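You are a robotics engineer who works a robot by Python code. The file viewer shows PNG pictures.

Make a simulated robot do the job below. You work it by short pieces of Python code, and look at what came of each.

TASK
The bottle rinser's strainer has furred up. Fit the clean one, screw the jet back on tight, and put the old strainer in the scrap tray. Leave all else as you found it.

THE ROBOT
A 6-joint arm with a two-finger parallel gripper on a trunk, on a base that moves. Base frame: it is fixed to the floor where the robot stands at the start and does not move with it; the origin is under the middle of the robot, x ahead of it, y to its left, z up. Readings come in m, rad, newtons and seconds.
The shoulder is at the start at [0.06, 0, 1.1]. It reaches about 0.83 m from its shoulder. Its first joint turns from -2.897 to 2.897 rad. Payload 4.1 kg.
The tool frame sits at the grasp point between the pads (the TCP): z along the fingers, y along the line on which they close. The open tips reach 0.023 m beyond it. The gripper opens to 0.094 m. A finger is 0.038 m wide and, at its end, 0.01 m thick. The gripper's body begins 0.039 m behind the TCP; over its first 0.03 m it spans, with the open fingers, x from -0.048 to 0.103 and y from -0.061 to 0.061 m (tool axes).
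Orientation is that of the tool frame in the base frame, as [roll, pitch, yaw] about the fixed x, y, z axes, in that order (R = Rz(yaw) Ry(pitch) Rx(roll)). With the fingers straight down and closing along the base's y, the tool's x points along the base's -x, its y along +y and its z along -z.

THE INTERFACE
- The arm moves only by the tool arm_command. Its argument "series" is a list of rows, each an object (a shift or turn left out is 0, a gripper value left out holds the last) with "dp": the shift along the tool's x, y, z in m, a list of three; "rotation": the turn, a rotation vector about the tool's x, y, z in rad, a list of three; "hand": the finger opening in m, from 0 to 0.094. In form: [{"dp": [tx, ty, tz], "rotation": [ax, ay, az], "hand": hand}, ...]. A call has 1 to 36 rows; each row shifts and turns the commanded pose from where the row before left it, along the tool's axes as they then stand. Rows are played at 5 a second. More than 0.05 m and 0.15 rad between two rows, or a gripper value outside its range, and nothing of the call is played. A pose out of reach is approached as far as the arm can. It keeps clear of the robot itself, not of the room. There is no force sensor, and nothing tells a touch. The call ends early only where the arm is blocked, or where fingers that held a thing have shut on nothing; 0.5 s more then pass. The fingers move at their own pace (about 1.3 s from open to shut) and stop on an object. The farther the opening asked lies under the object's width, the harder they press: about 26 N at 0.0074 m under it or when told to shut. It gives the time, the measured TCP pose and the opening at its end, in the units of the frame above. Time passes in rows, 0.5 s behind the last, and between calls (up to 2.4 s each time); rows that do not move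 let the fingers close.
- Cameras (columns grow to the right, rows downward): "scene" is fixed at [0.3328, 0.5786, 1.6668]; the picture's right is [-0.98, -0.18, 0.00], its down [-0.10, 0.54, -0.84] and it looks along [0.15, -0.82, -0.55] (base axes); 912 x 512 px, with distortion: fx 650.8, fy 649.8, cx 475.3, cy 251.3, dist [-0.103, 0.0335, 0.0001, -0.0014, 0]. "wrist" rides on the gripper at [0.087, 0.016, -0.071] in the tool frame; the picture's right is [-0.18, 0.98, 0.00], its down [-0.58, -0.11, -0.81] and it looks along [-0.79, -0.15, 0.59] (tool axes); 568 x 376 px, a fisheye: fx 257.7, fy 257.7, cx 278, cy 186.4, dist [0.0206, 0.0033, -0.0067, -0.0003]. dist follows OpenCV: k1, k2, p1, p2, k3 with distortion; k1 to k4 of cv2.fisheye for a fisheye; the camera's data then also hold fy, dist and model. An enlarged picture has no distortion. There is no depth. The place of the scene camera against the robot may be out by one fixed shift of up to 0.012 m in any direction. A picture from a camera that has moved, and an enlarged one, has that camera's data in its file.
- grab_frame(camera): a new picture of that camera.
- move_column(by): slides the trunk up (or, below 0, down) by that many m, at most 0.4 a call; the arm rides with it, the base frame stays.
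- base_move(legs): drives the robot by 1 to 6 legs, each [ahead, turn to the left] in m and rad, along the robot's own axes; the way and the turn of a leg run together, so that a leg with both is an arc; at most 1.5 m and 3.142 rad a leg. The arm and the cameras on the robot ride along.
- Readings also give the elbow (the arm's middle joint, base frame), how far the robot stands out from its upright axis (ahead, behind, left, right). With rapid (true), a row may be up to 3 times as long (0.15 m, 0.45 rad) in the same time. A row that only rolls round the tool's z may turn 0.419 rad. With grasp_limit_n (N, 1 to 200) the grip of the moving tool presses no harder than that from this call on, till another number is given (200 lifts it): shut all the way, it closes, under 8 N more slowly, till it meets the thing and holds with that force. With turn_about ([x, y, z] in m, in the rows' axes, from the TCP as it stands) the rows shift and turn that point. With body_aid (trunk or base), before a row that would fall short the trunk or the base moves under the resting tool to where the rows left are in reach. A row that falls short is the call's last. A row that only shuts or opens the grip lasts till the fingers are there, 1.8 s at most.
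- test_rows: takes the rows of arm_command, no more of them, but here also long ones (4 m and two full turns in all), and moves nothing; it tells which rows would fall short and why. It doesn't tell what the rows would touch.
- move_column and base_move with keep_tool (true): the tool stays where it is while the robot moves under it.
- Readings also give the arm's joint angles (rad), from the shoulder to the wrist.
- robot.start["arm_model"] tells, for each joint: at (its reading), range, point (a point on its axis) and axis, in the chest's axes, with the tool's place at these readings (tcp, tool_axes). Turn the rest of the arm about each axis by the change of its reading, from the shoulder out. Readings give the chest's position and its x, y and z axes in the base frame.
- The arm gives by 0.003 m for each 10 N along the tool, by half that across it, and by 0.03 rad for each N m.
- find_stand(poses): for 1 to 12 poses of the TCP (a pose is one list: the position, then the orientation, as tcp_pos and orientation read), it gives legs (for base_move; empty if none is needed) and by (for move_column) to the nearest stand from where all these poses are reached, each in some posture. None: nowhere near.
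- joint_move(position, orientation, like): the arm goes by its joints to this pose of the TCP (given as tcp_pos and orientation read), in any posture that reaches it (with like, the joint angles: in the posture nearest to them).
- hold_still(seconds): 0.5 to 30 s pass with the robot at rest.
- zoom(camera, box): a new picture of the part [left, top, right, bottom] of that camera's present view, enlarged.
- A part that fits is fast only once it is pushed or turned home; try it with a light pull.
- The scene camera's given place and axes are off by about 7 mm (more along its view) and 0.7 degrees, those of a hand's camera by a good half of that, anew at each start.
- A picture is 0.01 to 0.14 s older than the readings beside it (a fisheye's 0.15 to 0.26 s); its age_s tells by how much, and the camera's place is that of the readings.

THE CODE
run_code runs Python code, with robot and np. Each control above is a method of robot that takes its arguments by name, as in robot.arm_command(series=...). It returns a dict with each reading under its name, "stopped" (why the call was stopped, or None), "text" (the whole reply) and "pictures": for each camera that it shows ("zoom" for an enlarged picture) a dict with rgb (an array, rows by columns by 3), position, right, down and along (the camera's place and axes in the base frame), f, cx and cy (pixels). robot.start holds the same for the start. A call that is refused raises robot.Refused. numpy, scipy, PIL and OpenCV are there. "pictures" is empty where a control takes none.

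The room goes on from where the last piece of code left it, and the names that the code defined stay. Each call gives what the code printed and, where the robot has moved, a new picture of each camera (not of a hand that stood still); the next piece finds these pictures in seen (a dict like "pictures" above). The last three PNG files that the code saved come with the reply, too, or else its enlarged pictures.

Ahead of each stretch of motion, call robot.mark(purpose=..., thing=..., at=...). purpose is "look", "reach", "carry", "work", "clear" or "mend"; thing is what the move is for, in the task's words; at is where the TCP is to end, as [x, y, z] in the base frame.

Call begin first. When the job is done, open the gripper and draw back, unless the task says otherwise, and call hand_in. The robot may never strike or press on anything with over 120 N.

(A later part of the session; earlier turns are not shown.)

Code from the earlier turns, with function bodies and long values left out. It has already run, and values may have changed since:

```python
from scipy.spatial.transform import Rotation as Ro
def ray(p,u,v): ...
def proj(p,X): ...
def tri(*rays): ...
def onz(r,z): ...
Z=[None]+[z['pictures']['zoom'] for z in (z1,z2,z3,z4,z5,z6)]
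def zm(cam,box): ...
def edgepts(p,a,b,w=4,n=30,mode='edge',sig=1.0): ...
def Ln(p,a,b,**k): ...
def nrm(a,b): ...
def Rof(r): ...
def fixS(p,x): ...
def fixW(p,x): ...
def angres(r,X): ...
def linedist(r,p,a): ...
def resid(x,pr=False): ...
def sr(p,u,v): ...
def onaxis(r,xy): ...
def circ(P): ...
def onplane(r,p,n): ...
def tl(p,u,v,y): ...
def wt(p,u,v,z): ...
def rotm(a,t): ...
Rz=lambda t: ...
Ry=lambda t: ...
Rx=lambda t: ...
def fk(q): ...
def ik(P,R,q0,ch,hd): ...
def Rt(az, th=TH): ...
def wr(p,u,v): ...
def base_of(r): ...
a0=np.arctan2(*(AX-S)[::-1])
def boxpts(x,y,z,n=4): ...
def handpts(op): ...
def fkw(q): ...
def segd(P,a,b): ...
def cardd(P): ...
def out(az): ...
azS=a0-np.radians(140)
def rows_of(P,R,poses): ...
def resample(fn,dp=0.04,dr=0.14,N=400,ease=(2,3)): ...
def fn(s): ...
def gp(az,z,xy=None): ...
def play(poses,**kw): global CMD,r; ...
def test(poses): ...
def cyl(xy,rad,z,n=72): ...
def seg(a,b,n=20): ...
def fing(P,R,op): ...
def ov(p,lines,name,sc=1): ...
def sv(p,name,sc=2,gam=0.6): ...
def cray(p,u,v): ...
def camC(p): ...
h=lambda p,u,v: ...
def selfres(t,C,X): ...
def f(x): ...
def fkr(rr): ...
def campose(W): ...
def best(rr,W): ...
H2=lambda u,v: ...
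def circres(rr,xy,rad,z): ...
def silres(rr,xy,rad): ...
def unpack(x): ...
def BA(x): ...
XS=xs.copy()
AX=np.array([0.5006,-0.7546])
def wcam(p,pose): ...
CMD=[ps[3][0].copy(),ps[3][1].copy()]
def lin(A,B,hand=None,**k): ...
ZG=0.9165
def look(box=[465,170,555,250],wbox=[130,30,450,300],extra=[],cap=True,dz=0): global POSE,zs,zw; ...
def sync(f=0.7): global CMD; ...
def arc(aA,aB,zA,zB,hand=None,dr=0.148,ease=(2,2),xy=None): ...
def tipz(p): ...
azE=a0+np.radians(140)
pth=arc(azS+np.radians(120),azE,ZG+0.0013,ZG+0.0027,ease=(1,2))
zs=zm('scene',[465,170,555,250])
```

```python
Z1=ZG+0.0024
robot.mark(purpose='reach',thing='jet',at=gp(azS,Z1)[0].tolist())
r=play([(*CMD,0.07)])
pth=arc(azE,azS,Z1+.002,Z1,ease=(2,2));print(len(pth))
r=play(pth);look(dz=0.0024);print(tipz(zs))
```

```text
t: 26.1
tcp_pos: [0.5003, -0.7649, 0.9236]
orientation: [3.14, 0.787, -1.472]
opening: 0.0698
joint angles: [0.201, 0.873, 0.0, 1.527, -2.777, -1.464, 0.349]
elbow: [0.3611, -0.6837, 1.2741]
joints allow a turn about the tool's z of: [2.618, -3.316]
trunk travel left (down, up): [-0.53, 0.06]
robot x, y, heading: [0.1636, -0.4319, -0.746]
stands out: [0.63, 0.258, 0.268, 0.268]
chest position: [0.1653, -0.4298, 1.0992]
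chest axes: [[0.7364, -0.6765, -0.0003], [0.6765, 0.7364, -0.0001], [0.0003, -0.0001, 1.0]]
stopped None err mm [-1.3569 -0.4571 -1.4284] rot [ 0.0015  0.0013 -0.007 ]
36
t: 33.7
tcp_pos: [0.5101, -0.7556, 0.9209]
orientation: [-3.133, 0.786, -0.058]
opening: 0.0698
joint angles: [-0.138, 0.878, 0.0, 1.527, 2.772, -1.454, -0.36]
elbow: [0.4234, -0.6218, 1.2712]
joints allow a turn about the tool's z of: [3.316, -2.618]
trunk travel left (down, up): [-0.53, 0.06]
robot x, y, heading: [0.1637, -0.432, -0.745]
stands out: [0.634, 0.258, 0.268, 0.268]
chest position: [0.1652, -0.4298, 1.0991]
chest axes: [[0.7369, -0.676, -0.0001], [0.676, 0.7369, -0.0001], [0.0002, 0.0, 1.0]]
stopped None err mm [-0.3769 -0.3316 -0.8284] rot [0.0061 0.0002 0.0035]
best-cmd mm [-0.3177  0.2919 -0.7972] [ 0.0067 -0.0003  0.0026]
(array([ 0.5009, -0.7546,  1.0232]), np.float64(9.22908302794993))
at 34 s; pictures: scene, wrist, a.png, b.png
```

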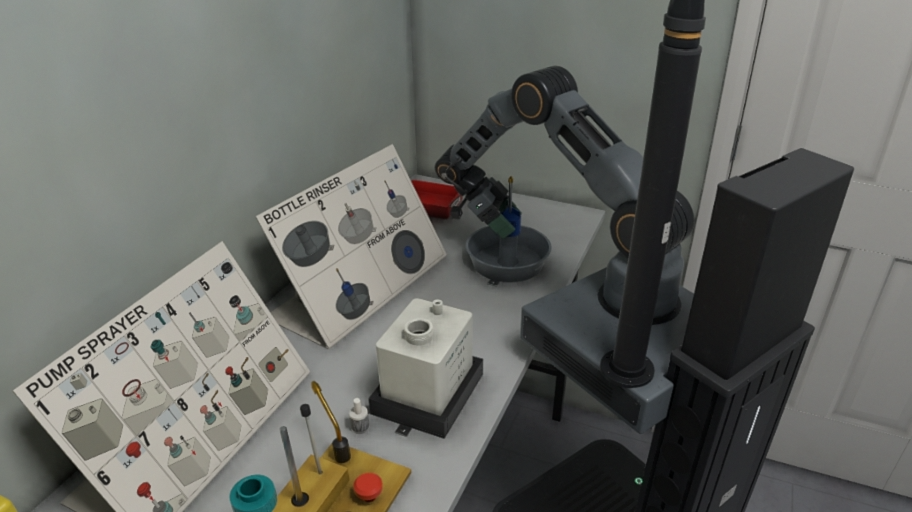

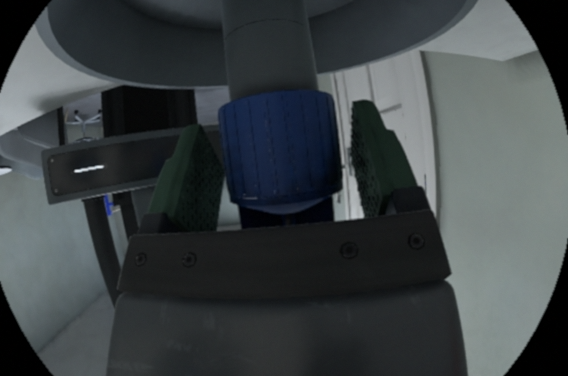

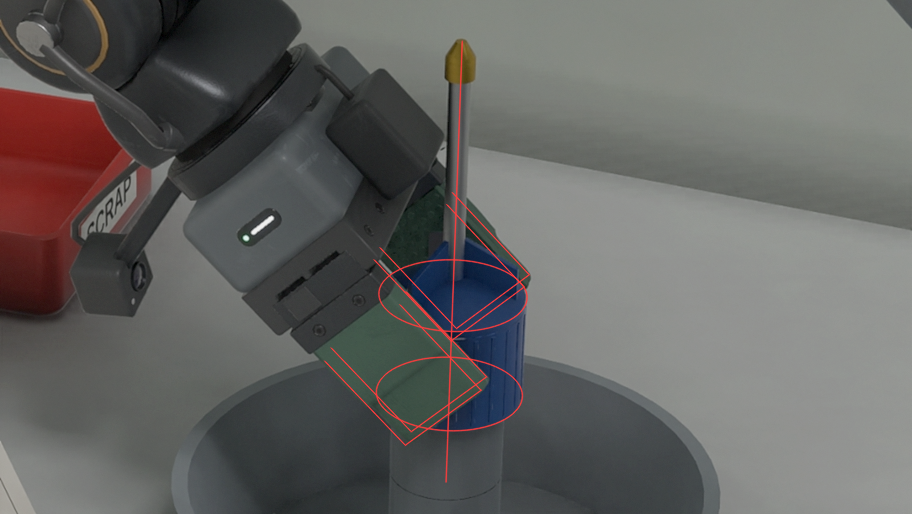

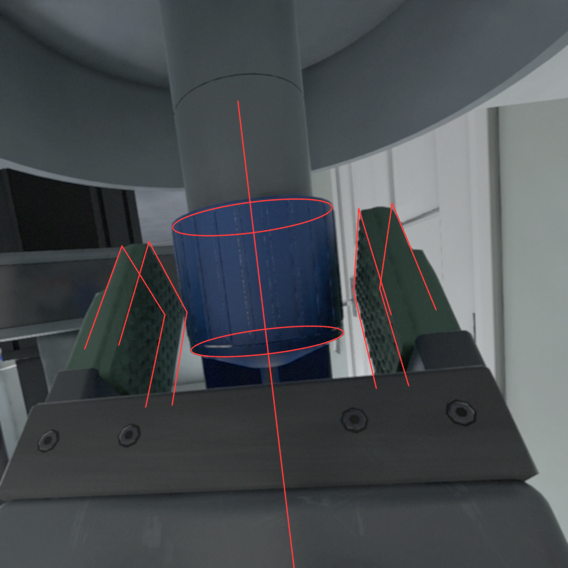

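```python
r=play([(*CMD,0.0)])
azM=azS+np.radians(200)
robot.mark(purpose='work',thing='jet',at=gp(azM,Z1+.004)[0].tolist())
r=play(arc(azS,azM,Z1,Z1+0.0017+0.0025,ease=(2,1)));look(dz=0.004);print(tipz(zs))
```

```text
t: 35.0
tcp_pos: [0.51, -0.7557, 0.9208]
orientation: [-3.133, 0.786, -0.057]
opening: 0.0536
joint angles: [-0.138, 0.88, 0.0, 1.527, 2.77, -1.454, -0.36]
elbow: [0.4234, -0.6218, 1.2712]
joints allow a turn about the tool's z of: [3.316, -2.618]
trunk travel left (down, up): [-0.53, 0.06]
robot x, y, heading: [0.1637, -0.432, -0.745]
stands out: [0.634, 0.258, 0.268, 0.268]
chest position: [0.1644, -0.4305, 1.1005]
chest axes: [[0.7368, -0.6761, 0.0], [0.6761, 0.7368, 0.0], [0.0, 0.0, 1.0]]
stopped None err mm [-0.4769 -0.4316 -0.9284] rot [0.0061 0.0002 0.0045]
t: 40.6
tcp_pos: [0.493, -0.7576, 0.9213]
orientation: [3.137, 0.782, -2.871]
opening: 0.0536
joint angles: [0.358, 0.559, 0.0, 2.187, -1.78, -0.787, 0.567]
elbow: [0.2987, -0.6462, 1.3451]
joints allow a turn about the tool's z of: [2.443, -3.491]
trunk travel left (down, up): [-0.53, 0.06]
robot x, y, heading: [0.1637, -0.432, -0.745]
stands out: [0.51, 0.258, 0.268, 0.268]
chest position: [0.166, -0.431, 1.0995]
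chest axes: [[0.7371, -0.6758, -0.0013], [0.6758, 0.7371, -0.0006], [0.0014, -0.0005, 1.0]]
stopped None err mm [ 1.9099 -0.25   -4.6284] rot [ 0.0022  0.0042 -0.0077]
best-cmd mm [ 2.7462  0.2248 -3.811 ] [ 0.0022  0.0038 -0.008 ]
(array([ 0.5008, -0.7546,  1.0249]), np.float64(9.294968074725299))
at 41 s; pictures: scene, wrist, a.png, b.png
```

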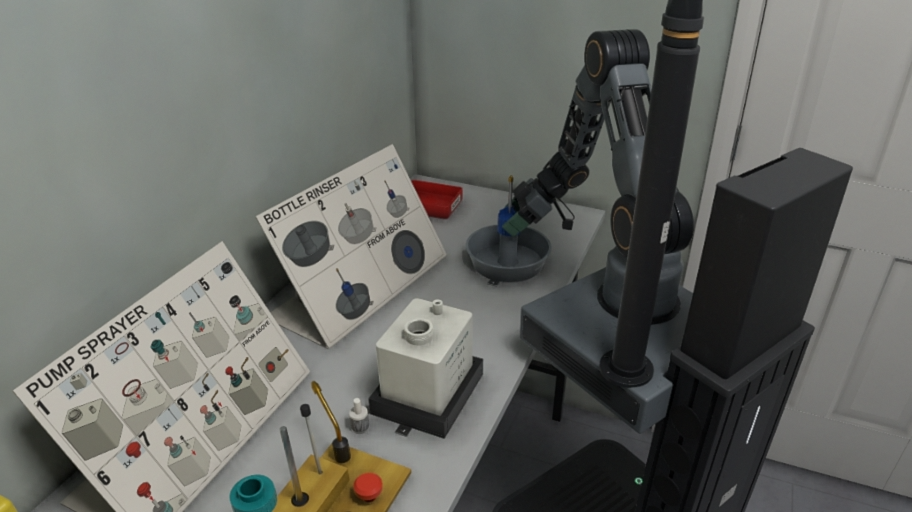

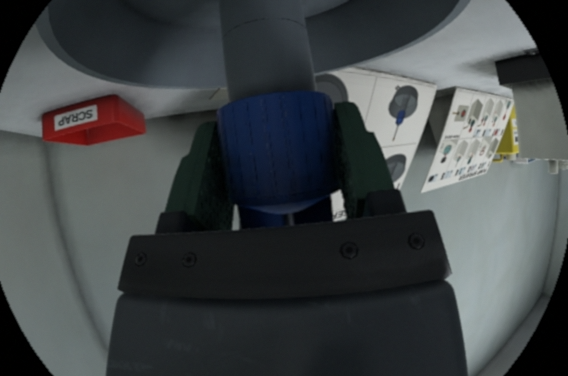

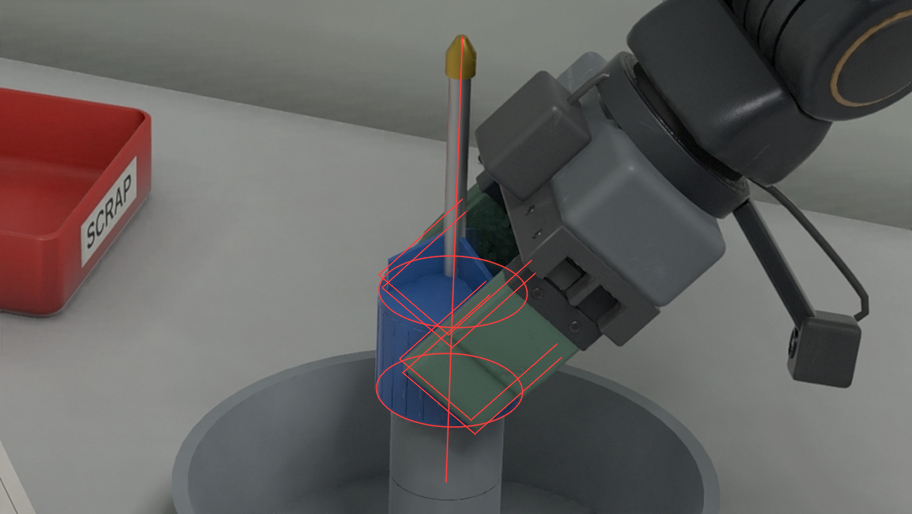

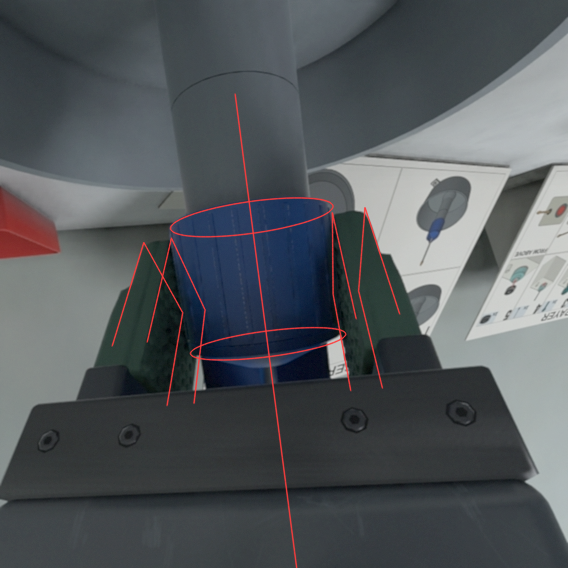

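```python
robot.mark(purpose='work',thing='jet',at=gp(azE,Z1+.005)[0].tolist())
Wtray=(seen['wrist'],POSE);w_tray=(zm('wrist',[30,70,160,170]),POSE)
r=play(arc(azM,azE,Z1+0.0042,Z1+0.0047,ease=(1,2)));look(dz=0.0047);print(tipz(zs))
```

```text
t: 43.1
tcp_pos: [0.5039, -0.7628, 0.9245]
orientation: [3.137, 0.785, -1.476]
opening: 0.0536
joint angles: [0.195, 0.871, 0.0, 1.529, -2.775, -1.459, 0.354]
elbow: [0.3649, -0.6831, 1.2736]
joints allow a turn about the tool's z of: [2.618, -3.316]
trunk travel left (down, up): [-0.53, 0.06]
robot x, y, heading: [0.1637, -0.432, -0.745]
stands out: [0.63, 0.258, 0.268, 0.268]
chest position: [0.1657, -0.4308, 1.0995]
chest axes: [[0.7368, -0.6761, -0.001], [0.6761, 0.7368, -0.0004], [0.001, -0.0004, 1.0]]
stopped None err mm [ 2.2431  1.6429 -1.9284] rot [-0.0007  0.0032 -0.0089]
best-cmd mm [ 1.5191  1.6941 -2.6347] [-0.0011  0.0029 -0.007 ]
(array([ 0.5008, -0.7546,  1.0258]), np.float64(9.543611779824344))
at 43 s; pictures: scene, wrist, a.png, b.png
```

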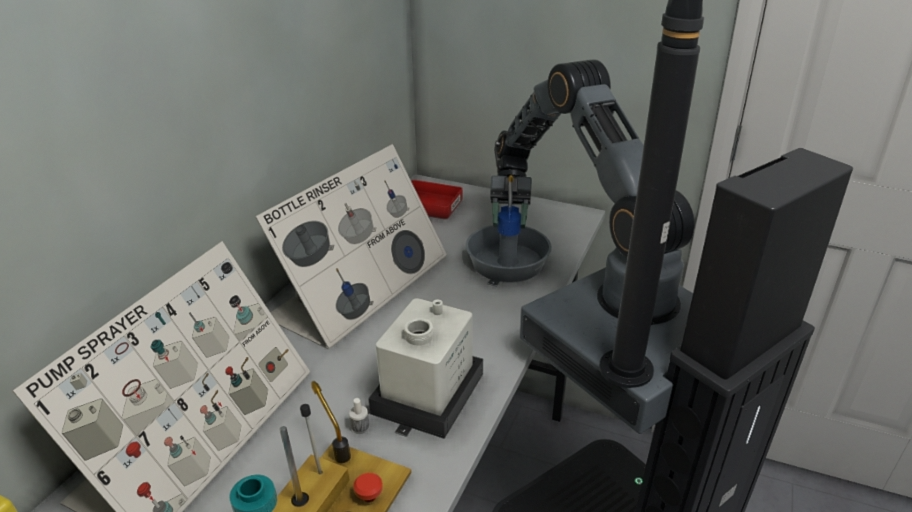

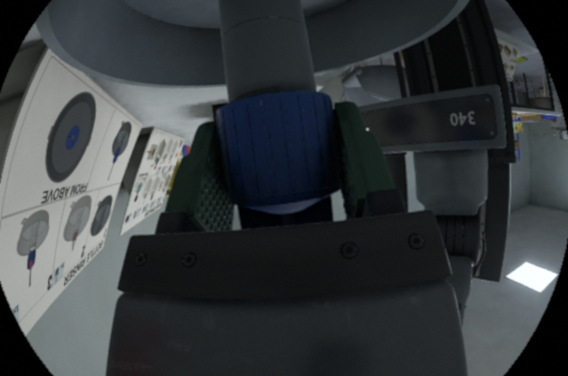

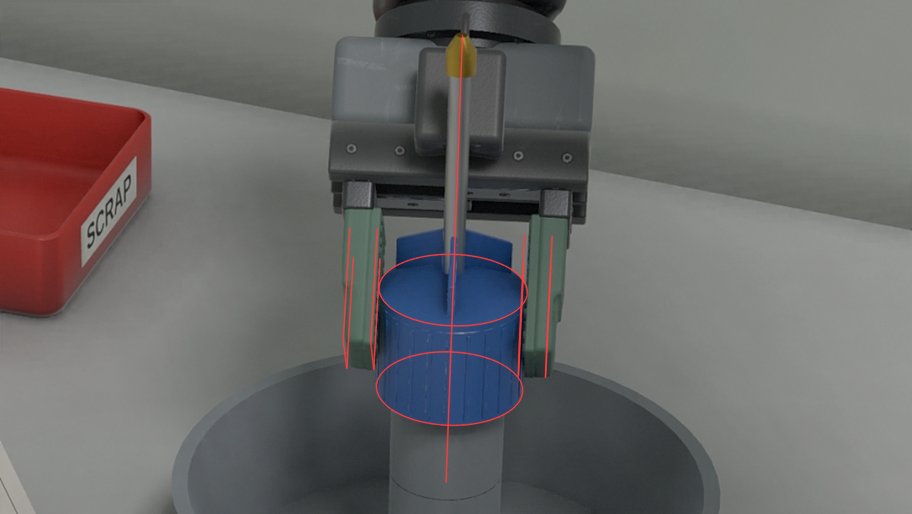

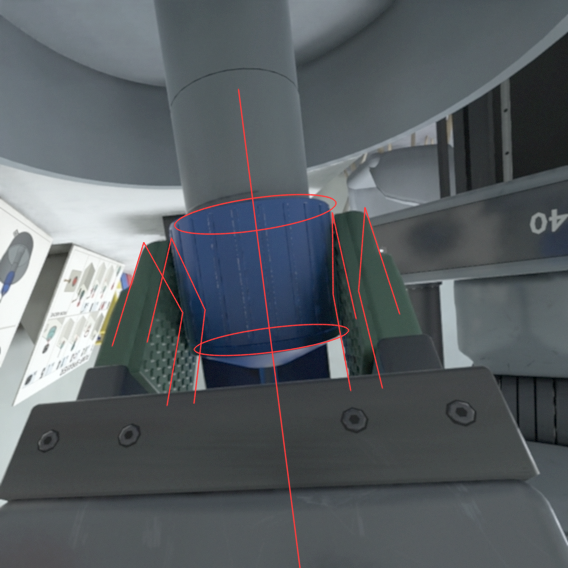

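```python
Z2=ZG+0.0047+0.0008
robot.mark(purpose='reach',thing='jet',at=gp(azS,Z2)[0].tolist())
r=play([(*CMD,0.07)])
CMD[0]=CMD[0]+np.array([-0.0008,-0.0003,0])   # the aim lies a little to -x of the axis
r=play(arc(azE,azS,Z2+.0015,Z2,ease=(2,2)));look(dz=0.0047);print(tipz(zs))
```

```text
t: 43.9
tcp_pos: [0.5001, -0.7635, 0.9272]
orientation: [-3.136, 0.793, -1.466]
opening: 0.0705
joint angles: [0.201, 0.867, 0.0, 1.527, -2.772, -1.471, 0.346]
elbow: [0.3641, -0.6847, 1.2707]
joints allow a turn about the tool's z of: [2.618, -3.316]
trunk travel left (down, up): [-0.53, 0.06]
robot x, y, heading: [0.1636, -0.432, -0.746]
stands out: [0.63, 0.258, 0.268, 0.268]
chest position: [0.1655, -0.4291, 1.1002]
chest axes: [[0.7365, -0.6765, -0.0001], [0.6765, 0.7365, -0.0001], [0.0001, 0.0, 1.0]]
stopped None err mm [-1.5569  0.9429  0.7716] rot [ 0.008  -0.0031 -0.0061]
t: 51.6
tcp_pos: [0.5104, -0.7552, 0.925]
orientation: [-3.131, 0.782, -0.061]
opening: 0.0705
joint angles: [-0.14, 0.869, 0.0, 1.531, 2.773, -1.461, -0.36]
elbow: [0.4282, -0.6222, 1.2742]
joints allow a turn about the tool's z of: [3.316, -2.618]
trunk travel left (down, up): [-0.53, 0.06]
robot x, y, heading: [0.1637, -0.432, -0.745]
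stands out: [0.634, 0.258, 0.268, 0.268]
chest position: [0.1655, -0.429, 1.1001]
chest axes: [[0.7369, -0.676, 0.0], [0.676, 0.7369, -0.0001], [0.0001, 0.0001, 1.0]]
stopped None err mm [-0.0769  0.0684  0.1716] rot [ 0.0073 -0.0039 -0.0009]
best-cmd mm [-0.3021  1.6149  0.3984] [ 0.0067 -0.002  -0.    ]
(array([ 0.5009, -0.7546,  1.0256]), np.float64(9.248328648183348))
at 52 s; pictures: scene, wrist, a.png, b.png
```

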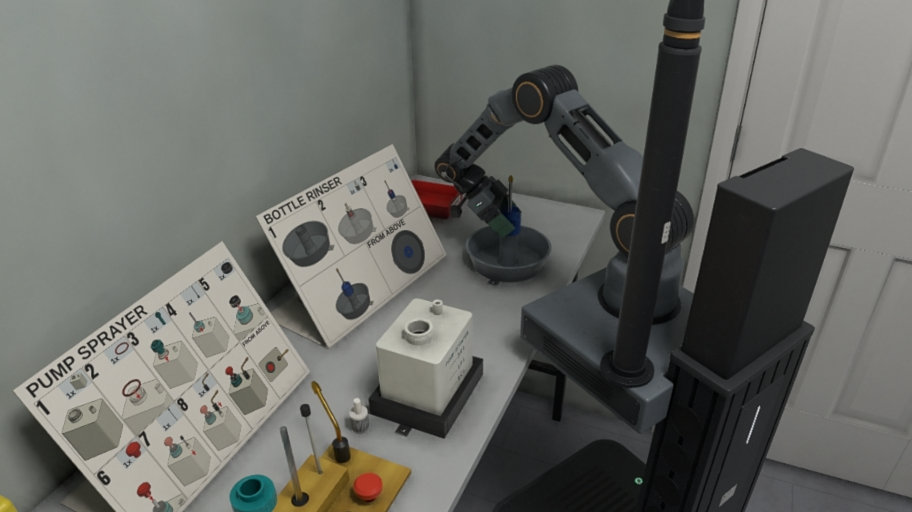

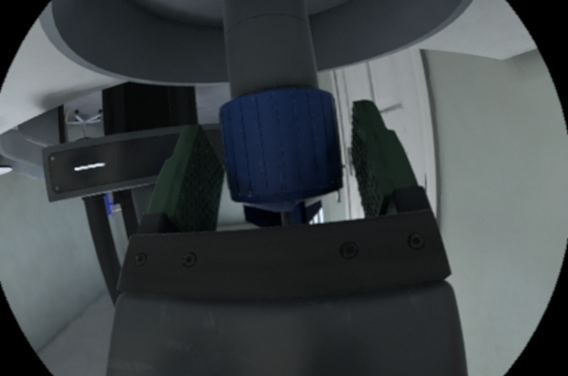

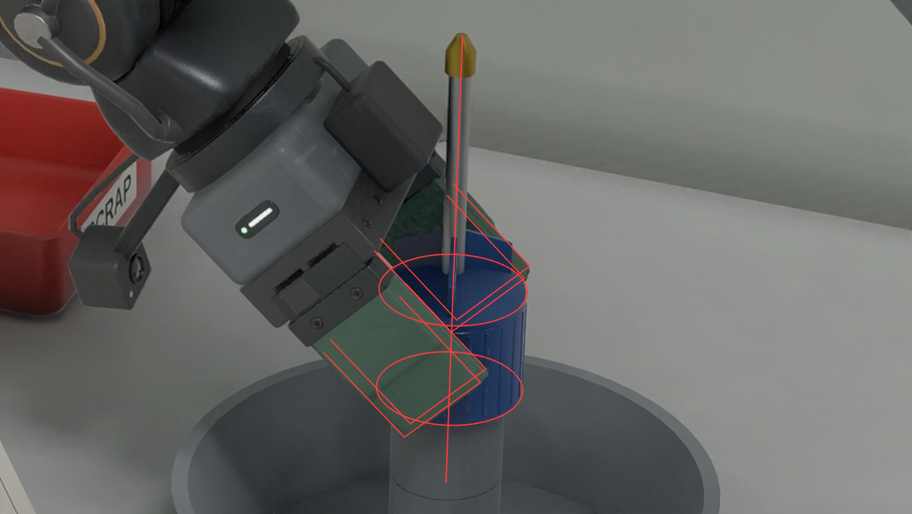

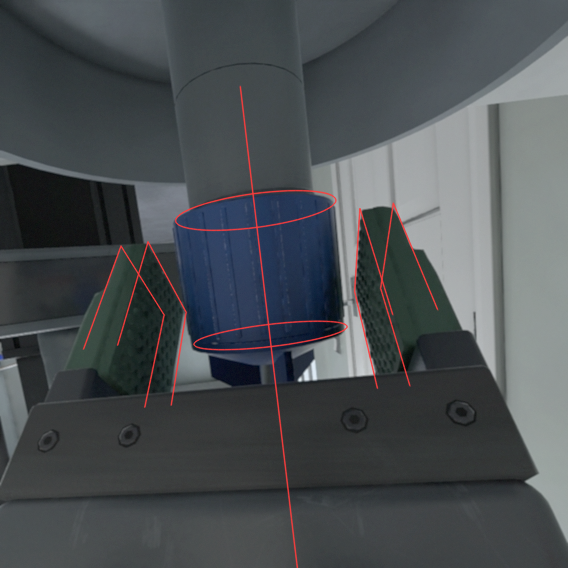

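```python
r=play([(*CMD,0.0)]);zw_grip3=zm('wrist',[130,30,450,300])
robot.mark(purpose='work',thing='jet',at=gp(azM,Z2+.004)[0].tolist())
r=play(arc(azS,azM,Z2,Z2+0.0017+0.002,ease=(2,1)));look(dz=0.0063);print(tipz(zs))
```

```text
t: 52.9
tcp_pos: [0.5097, -0.7559, 0.925]
orientation: [-3.136, 0.784, -0.063]
opening: 0.0525
joint angles: [-0.138, 0.869, 0.0, 1.529, 2.772, -1.459, -0.36]
elbow: [0.4269, -0.6171, 1.2733]
joints allow a turn about the tool's z of: [3.316, -2.618]
trunk travel left (down, up): [-0.53, 0.06]
robot x, y, heading: [0.1637, -0.432, -0.745]
stands out: [0.634, 0.258, 0.268, 0.268]
chest position: [0.1656, -0.4294, 1.1001]
chest axes: [[0.7368, -0.6762, -0.0002], [0.6762, 0.7368, 0.0002], [0.0001, -0.0003, 1.0]]
stopped None err mm [-0.7769 -0.6316  0.1716] rot [ 0.0039 -0.0017  0.0006]
t: 58.5
tcp_pos: [0.4941, -0.757, 0.9268]
orientation: [3.137, 0.785, -2.87]
opening: 0.0527
joint angles: [0.36, 0.55, 0.0, 2.189, -1.787, -0.791, 0.576]
elbow: [0.2975, -0.645, 1.3464]
joints allow a turn about the tool's z of: [2.443, -3.491]
trunk travel left (down, up): [-0.53, 0.06]
robot x, y, heading: [0.1637, -0.432, -0.745]
stands out: [0.51, 0.258, 0.268, 0.268]
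chest position: [0.1667, -0.4304, 1.0993]
chest axes: [[0.7372, -0.6757, -0.0011], [0.6757, 0.7372, -0.0006], [0.0012, -0.0003, 1.0]]
stopped None err mm [ 3.0099  0.35   -1.7284] rot [ 0.003   0.0013 -0.0067]
best-cmd mm [ 3.1261  0.6219 -2.4475] [ 0.0027  0.0009 -0.0069]
(array([ 0.5008, -0.7546,  1.0272]), np.float64(9.292621796648312))
at 58 s; pictures: scene, wrist, a.png, b.png
```

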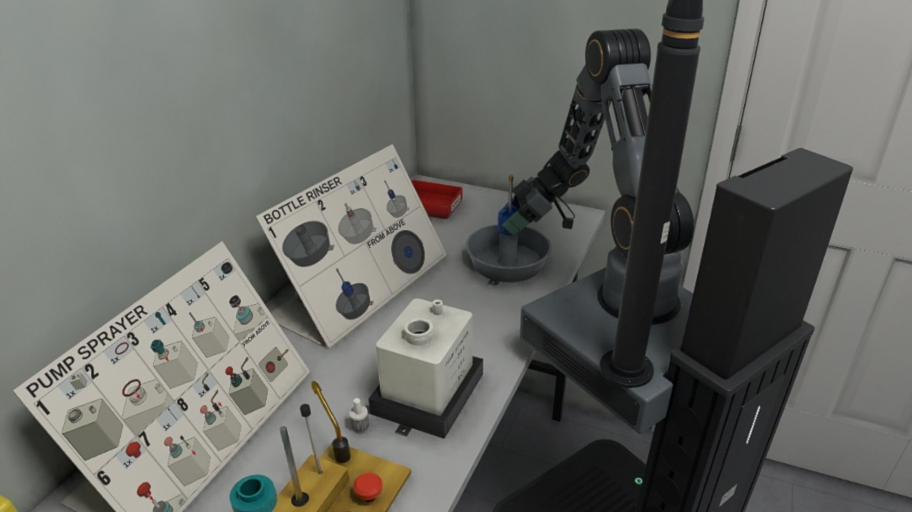

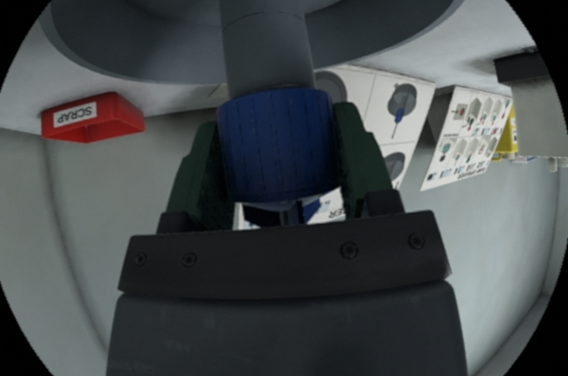

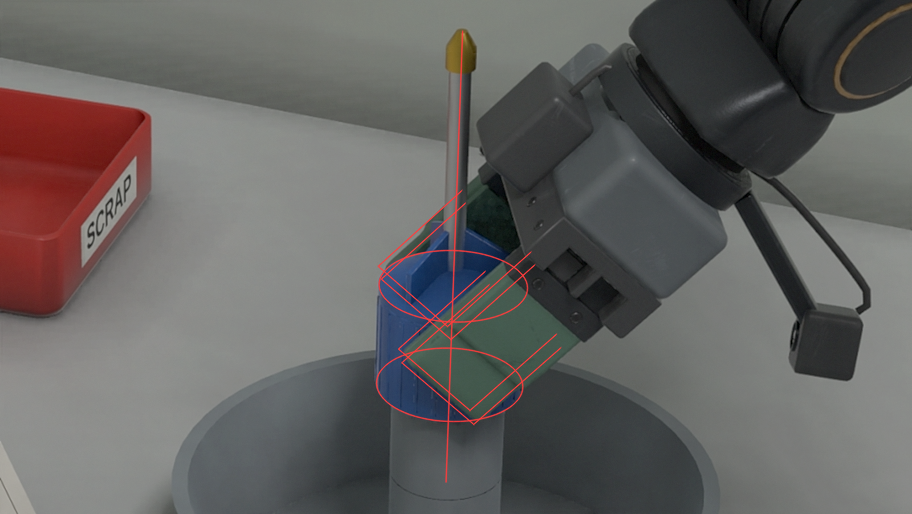

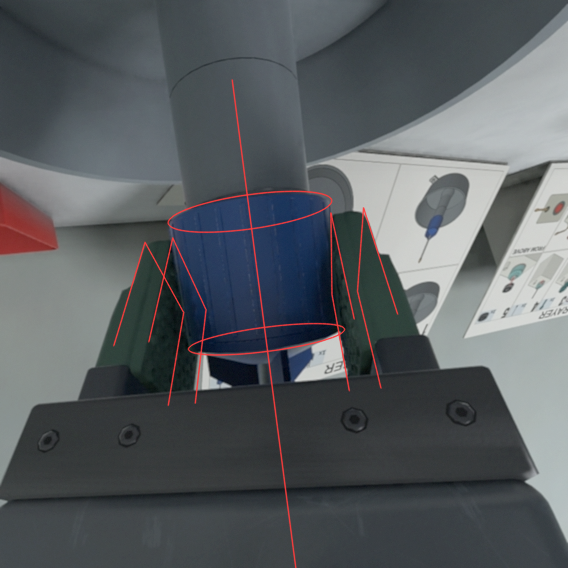

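```python
robot.mark(purpose='work',thing='jet',at=gp(azE,Z2+.005)[0].tolist())
CMD[0]=CMD[0]+np.array([-0.0013,-0.0005,0])
r=play(arc(azM,azE,Z2+0.0037,Z2+0.0045,ease=(1,2)));look(dz=0.007);print(tipz(zs))
```

```text
t: 60.9
tcp_pos: [0.5021, -0.7635, 0.9268]
orientation: [3.137, 0.789, -1.474]
opening: 0.0524
joint angles: [0.197, 0.866, 0.0, 1.529, -2.773, -1.468, 0.354]
elbow: [0.3659, -0.6829, 1.2727]
joints allow a turn about the tool's z of: [2.618, -3.316]
trunk travel left (down, up): [-0.53, 0.06]
robot x, y, heading: [0.1637, -0.432, -0.745]
stands out: [0.631, 0.258, 0.268, 0.268]
chest position: [0.1664, -0.4302, 1.0993]
chest axes: [[0.737, -0.6759, -0.0008], [0.6759, 0.737, -0.0006], [0.001, -0.0001, 1.0]]
stopped None err mm [ 0.4431  0.9429 -2.5284] rot [ 0.0033  0.0036 -0.0069]
best-cmd mm [ 1.1017  1.5714 -2.8973] [ 0.0024  0.0022 -0.0077]
(array([ 0.5008, -0.7546,  1.0281]), np.float64(9.529381653860895))
at 61 s; pictures: scene, wrist, a.png, b.png
```

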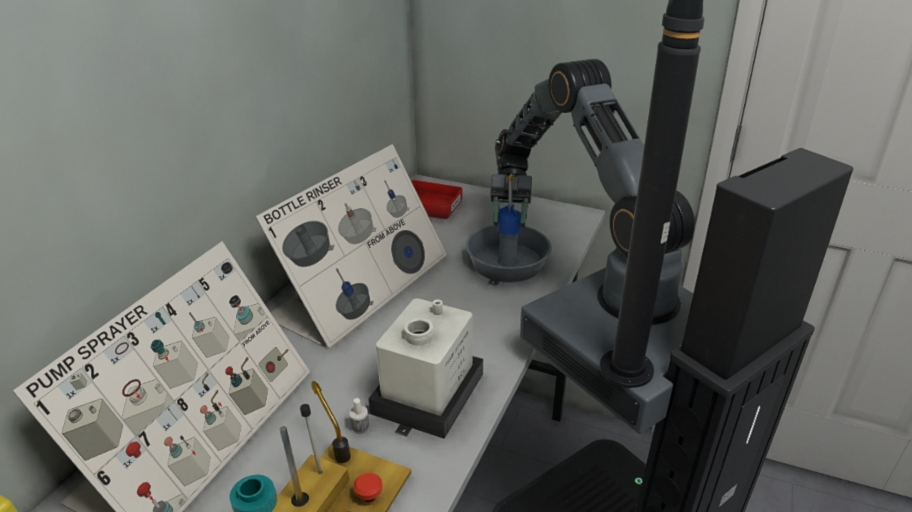

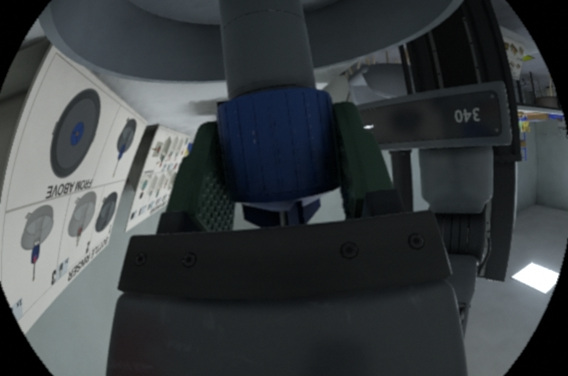

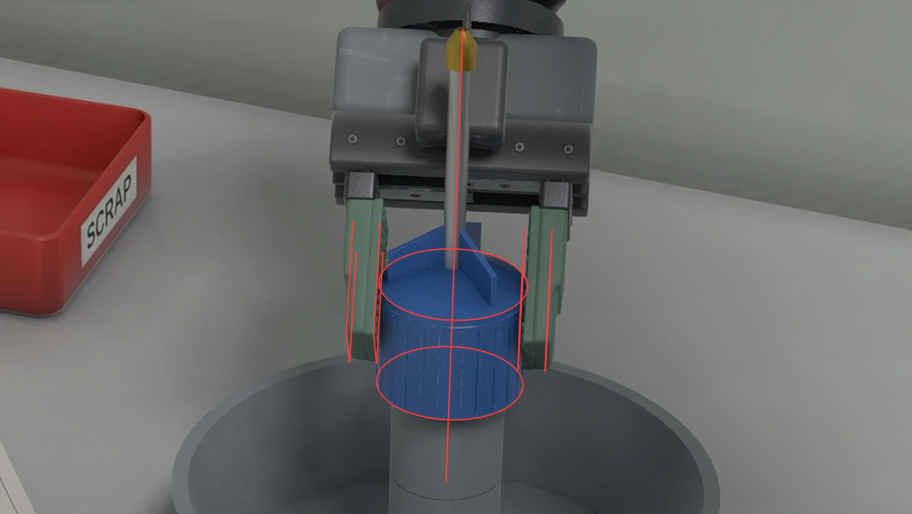

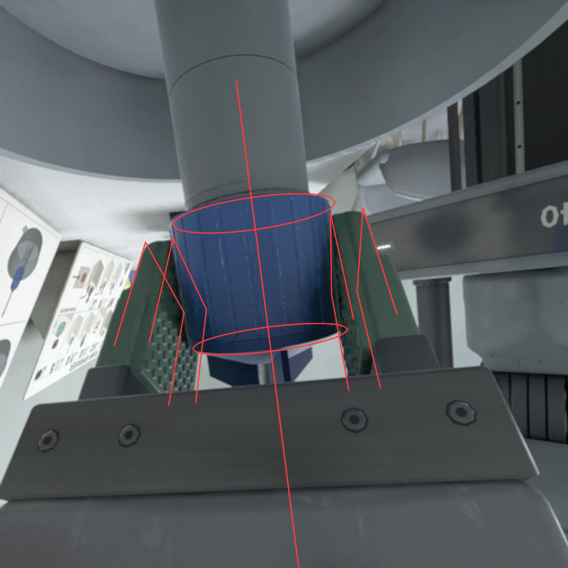

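```python
Z3=ZG+0.007+0.0005
robot.mark(purpose='reach',thing='jet',at=gp(azS,Z3)[0].tolist())
r=play([(*CMD,0.07)])
r=play(arc(azE,azS,Z3+.0025,Z3,ease=(2,2)));look(dz=0.007);print(tipz(zs))
assert r['stopped'] is None and np.linalg.norm(POSE[0]-CMD[0])<0.004 and abs(tipz(zs)[0][0]-0.5008)<0.001
r=play([(*CMD,0.0)]);zw_grip4=zm('wrist',[130,30,450,300])
robot.mark(purpose='work',thing='jet',at=gp(azM,Z3+.004)[0].tolist())
r=play(arc(azS,azM,Z3,Z3+0.0017+0.002,ease=(2,1)));look(dz=0.0087);print(tipz(zs))
```

```text
t: 61.6
tcp_pos: [0.5012, -0.764, 0.9291]
orientation: [-3.135, 0.789, -1.461]
opening: 0.0695
joint angles: [0.199, 0.864, 0.0, 1.527, -2.773, -1.473, 0.346]
elbow: [0.3608, -0.6838, 1.2749]
joints allow a turn about the tool's z of: [2.618, -3.316]
trunk travel left (down, up): [-0.53, 0.06]
robot x, y, heading: [0.1636, -0.432, -0.746]
stands out: [0.63, 0.258, 0.268, 0.268]
chest position: [0.1658, -0.429, 1.0999]
chest axes: [[0.7364, -0.6765, -0.0002], [0.6765, 0.7364, -0.0001], [0.0002, 0.0, 1.0]]
stopped None err mm [-0.4569  0.4429 -0.2284] rot [ 0.0041 -0.0042 -0.0018]
t: 69.3
tcp_pos: [0.5106, -0.7543, 0.9243]
orientation: [-3.131, 0.785, -0.057]
opening: 0.0695
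joint angles: [-0.14, 0.867, 0.0, 1.529, 2.775, -1.463, -0.363]
elbow: [0.4221, -0.6171, 1.276]
joints allow a turn about the tool's z of: [3.316, -2.618]
trunk travel left (down, up): [-0.53, 0.06]
robot x, y, heading: [0.1637, -0.432, -0.745]
stands out: [0.634, 0.258, 0.268, 0.268]
chest position: [0.1657, -0.4289, 1.0998]
chest axes: [[0.7369, -0.676, 0.0], [0.676, 0.7369, -0.0001], [0.0, 0.0001, 1.0]]
stopped None err mm [ 0.1231  0.9684 -2.5284] rot [ 0.0075 -0.0009  0.0031]
best-cmd mm [ 0.3982  1.4241 -1.383 ] [ 0.0077 -0.0019  0.002 ]
(array([ 0.5009, -0.7546,  1.0279]), np.float64(9.271416292493873))
t: 70.7
tcp_pos: [0.5093, -0.7552, 0.926]
orientation: [-3.13, 0.78, -0.058]
opening: 0.053
joint angles: [-0.138, 0.867, 0.0, 1.529, 2.773, -1.463, -0.363]
elbow: [0.4221, -0.6171, 1.276]
joints allow a turn about the tool's z of: [3.316, -2.618]
trunk travel left (down, up): [-0.53, 0.06]
robot x, y, heading: [0.1637, -0.432, -0.745]
stands out: [0.635, 0.258, 0.268, 0.268]
chest position: [0.1657, -0.4293, 1.0998]
chest axes: [[0.7368, -0.6761, -0.0002], [0.6761, 0.7368, 0.0002], [0.0001, -0.0003, 1.0]]
stopped None err mm [-1.1769  0.0684 -0.8284] rot [ 0.0079 -0.0059  0.0014]
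t: 76.4
tcp_pos: [0.4935, -0.7584, 0.9274]
orientation: [3.138, 0.783, -2.863]
opening: 0.053
joint angles: [0.36, 0.546, 0.0, 2.187, -1.798, -0.792, 0.583]
elbow: [0.297, -0.6439, 1.3471]
joints allow a turn about the tool's z of: [2.443, -3.491]
trunk travel left (down, up): [-0.53, 0.06]
robot x, y, heading: [0.1637, -0.432, -0.745]
stands out: [0.509, 0.258, 0.268, 0.268]
chest position: [0.1656, -0.4304, 1.0999]
chest axes: [[0.7369, -0.676, -0.0008], [0.676, 0.7369, -0.0003], [0.0007, -0.0003, 1.0]]
stopped None err mm [ 2.4099 -1.05   -3.1284] rot [ 0.0018  0.003  -0.0004]
best-cmd mm [ 2.1342 -0.4209 -2.6447] [ 0.0016  0.0023 -0.0017]
(array([ 0.5008, -0.7546,  1.0296]), np.float64(9.306973511250034))
at 76 s; pictures: scene, wrist, a.png, b.png
```

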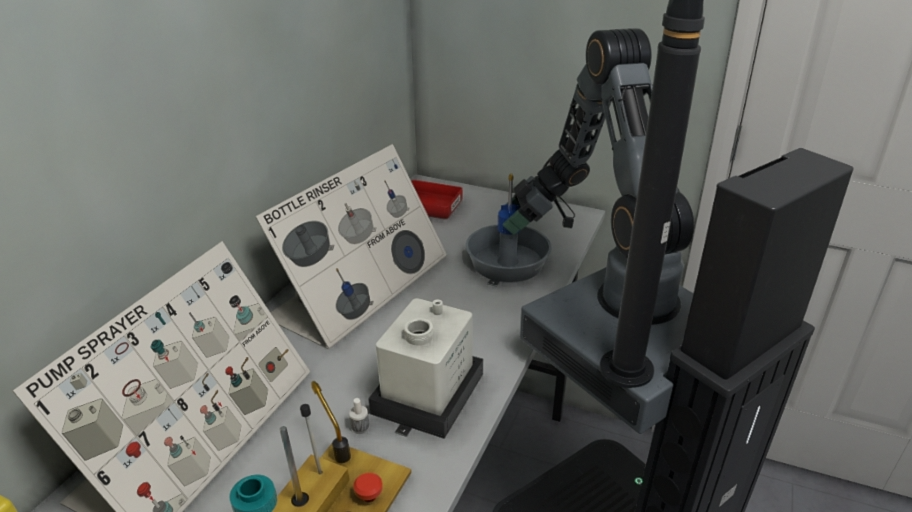

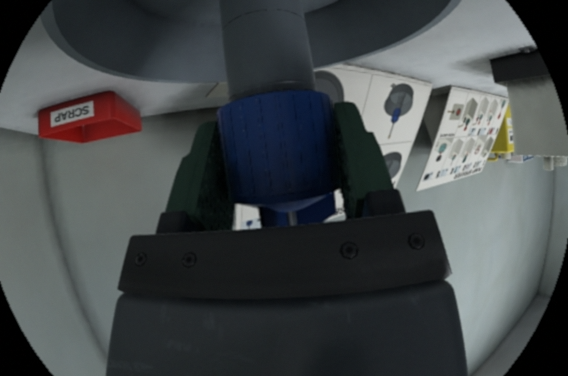

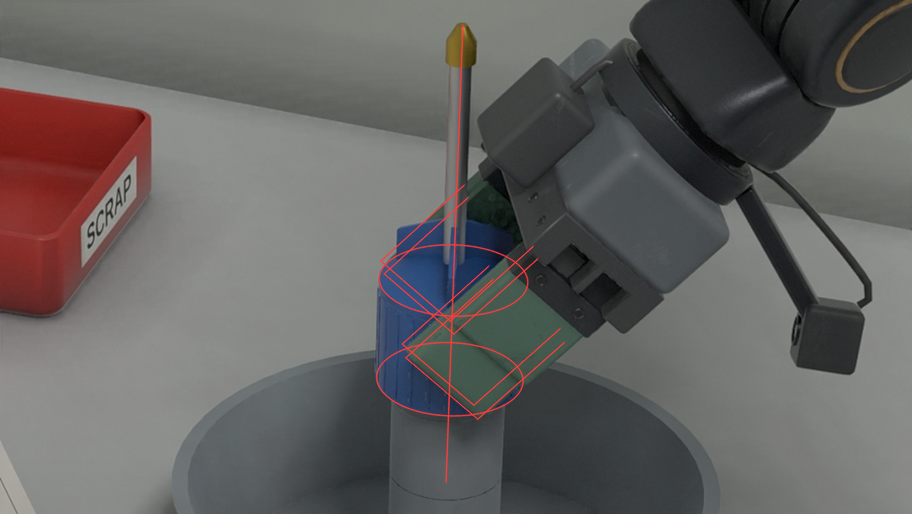

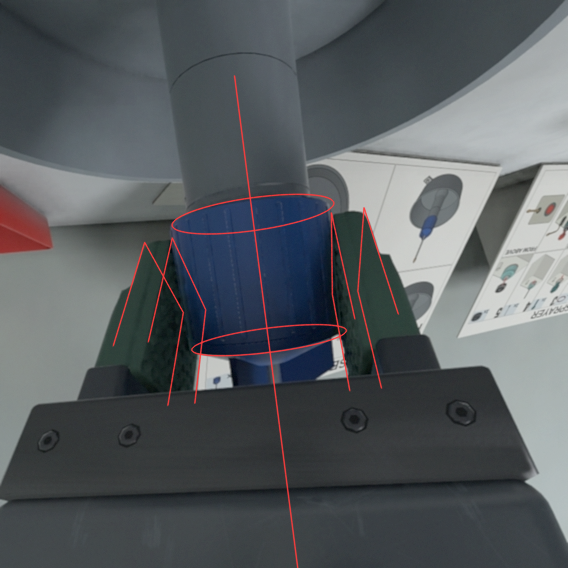

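```python
robot.mark(purpose='work',thing='jet',at=gp(azE,Z3+.005)[0].tolist())
r=play(arc(azM,azE,Z3+0.0037,Z3+0.0045,ease=(1,2)));look(dz=0.0093,wbox=[200,20,350,140]);print(tipz(zs))
```

```text
t: 78.8
tcp_pos: [0.5015, -0.7633, 0.9291]
orientation: [-3.131, 0.79, -1.458]
opening: 0.053
joint angles: [0.201, 0.862, 0.0, 1.527, -2.77, -1.475, 0.344]
elbow: [0.3635, -0.6819, 1.2749]
joints allow a turn about the tool's z of: [2.618, -3.316]
trunk travel left (down, up): [-0.53, 0.06]
robot x, y, heading: [0.1637, -0.432, -0.745]
stands out: [0.63, 0.258, 0.268, 0.268]
chest position: [0.1653, -0.4302, 1.0999]
chest axes: [[0.7368, -0.6761, -0.0004], [0.6761, 0.7368, -0.0003], [0.0005, -0.0001, 1.0]]
stopped None err mm [-0.1569  1.1429 -2.2284] rot [ 0.0054 -0.0069 -0.0017]
best-cmd mm [ 0.0425  0.5098 -1.5483] [ 0.0065 -0.0081 -0.0035]
(array([ 0.4991, -0.7548,  1.0322]), np.float64(9.482952433836413))
at 79 s; pictures: scene, wrist, a.png, b.png
```

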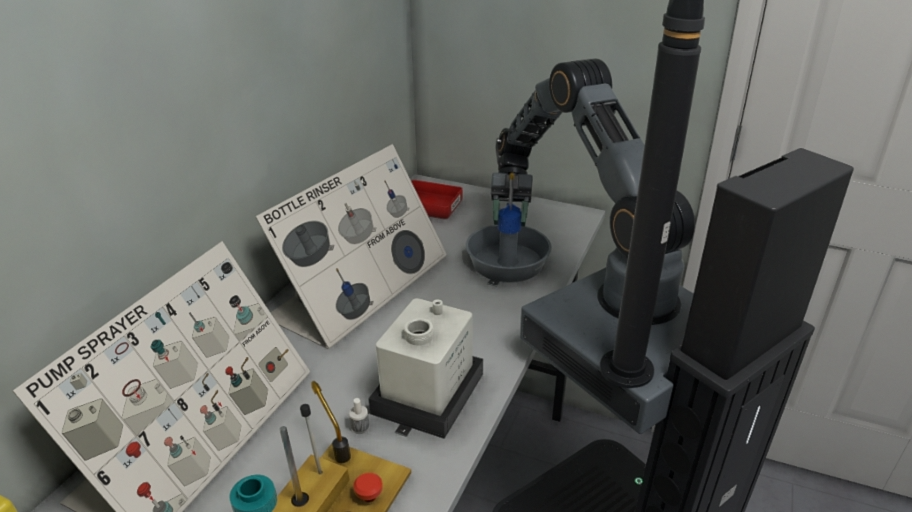

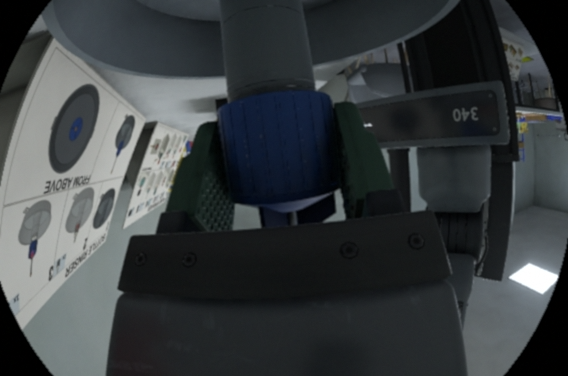

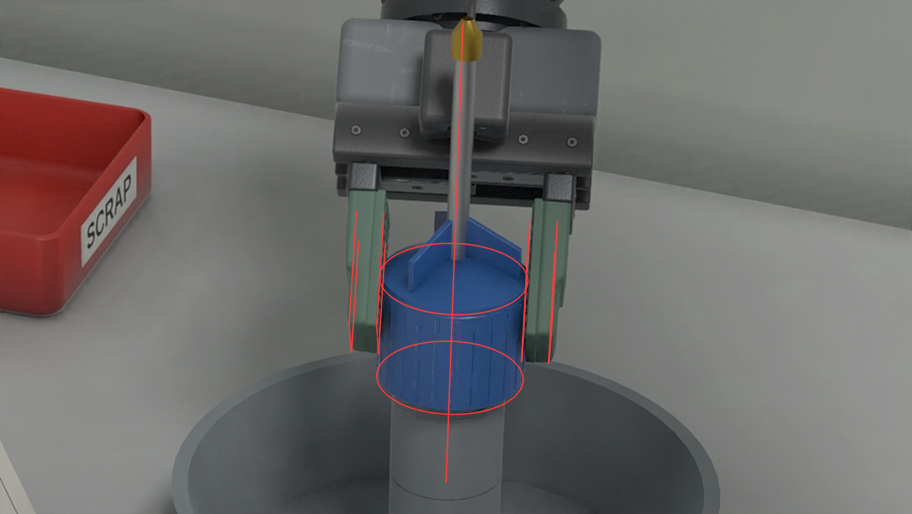

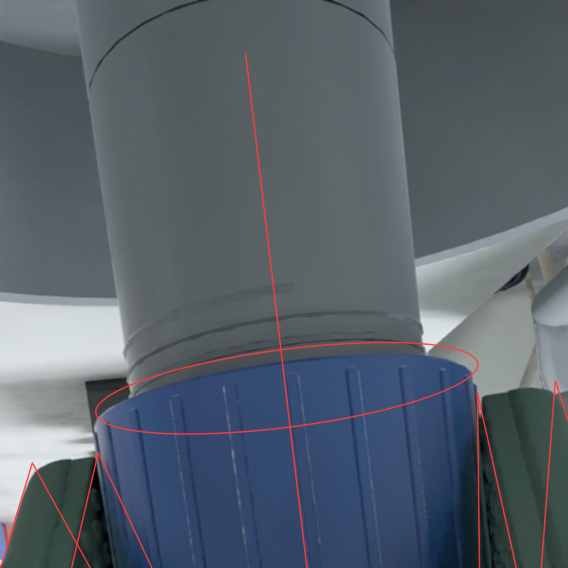

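```python
CMDfree=[CMD[0].copy(),CMD[1].copy()];zs_free,zw_free,POSE_free=zs,zw,POSE
SP=np.array([0.425,-0.93])
robot.mark(purpose='carry',thing='jet',at=gp(np.radians(20),0.831,SP)[0].tolist())
zz=Z3+0.0045
r=play([gp(azE,zz+d) for d in (0.004,0.011,0.021,0.033,0.044,0.05)])
look(box=[455,150,565,250],wbox=[170,0,380,150],dz=0.061)
```

```text
t: 80.4
tcp_pos: [0.5002, -0.7636, 0.9809]
orientation: [-3.132, 0.79, -1.46]
opening: 0.053
joint angles: [0.202, 0.759, 0.0, 1.539, -2.775, -1.56, 0.377]
elbow: [0.3505, -0.6651, 1.3012]
joints allow a turn about the tool's z of: [2.618, -3.316]
trunk travel left (down, up): [-0.53, 0.06]
robot x, y, heading: [0.1637, -0.432, -0.745]
stands out: [0.629, 0.258, 0.268, 0.268]
chest position: [0.1649, -0.4313, 1.1002]
chest axes: [[0.7369, -0.676, 0.0], [0.676, 0.7369, 0.0], [0.0, 0.0, 1.0]]
stopped None err mm [-1.4569  0.8429 -0.4284] rot [ 0.0053 -0.0062 -0.003 ]
best-cmd mm [-1.5902  0.4526 -1.0995] [ 0.0051 -0.0062 -0.0038]
at 80 s; pictures: scene, wrist, a.png, b.png
```

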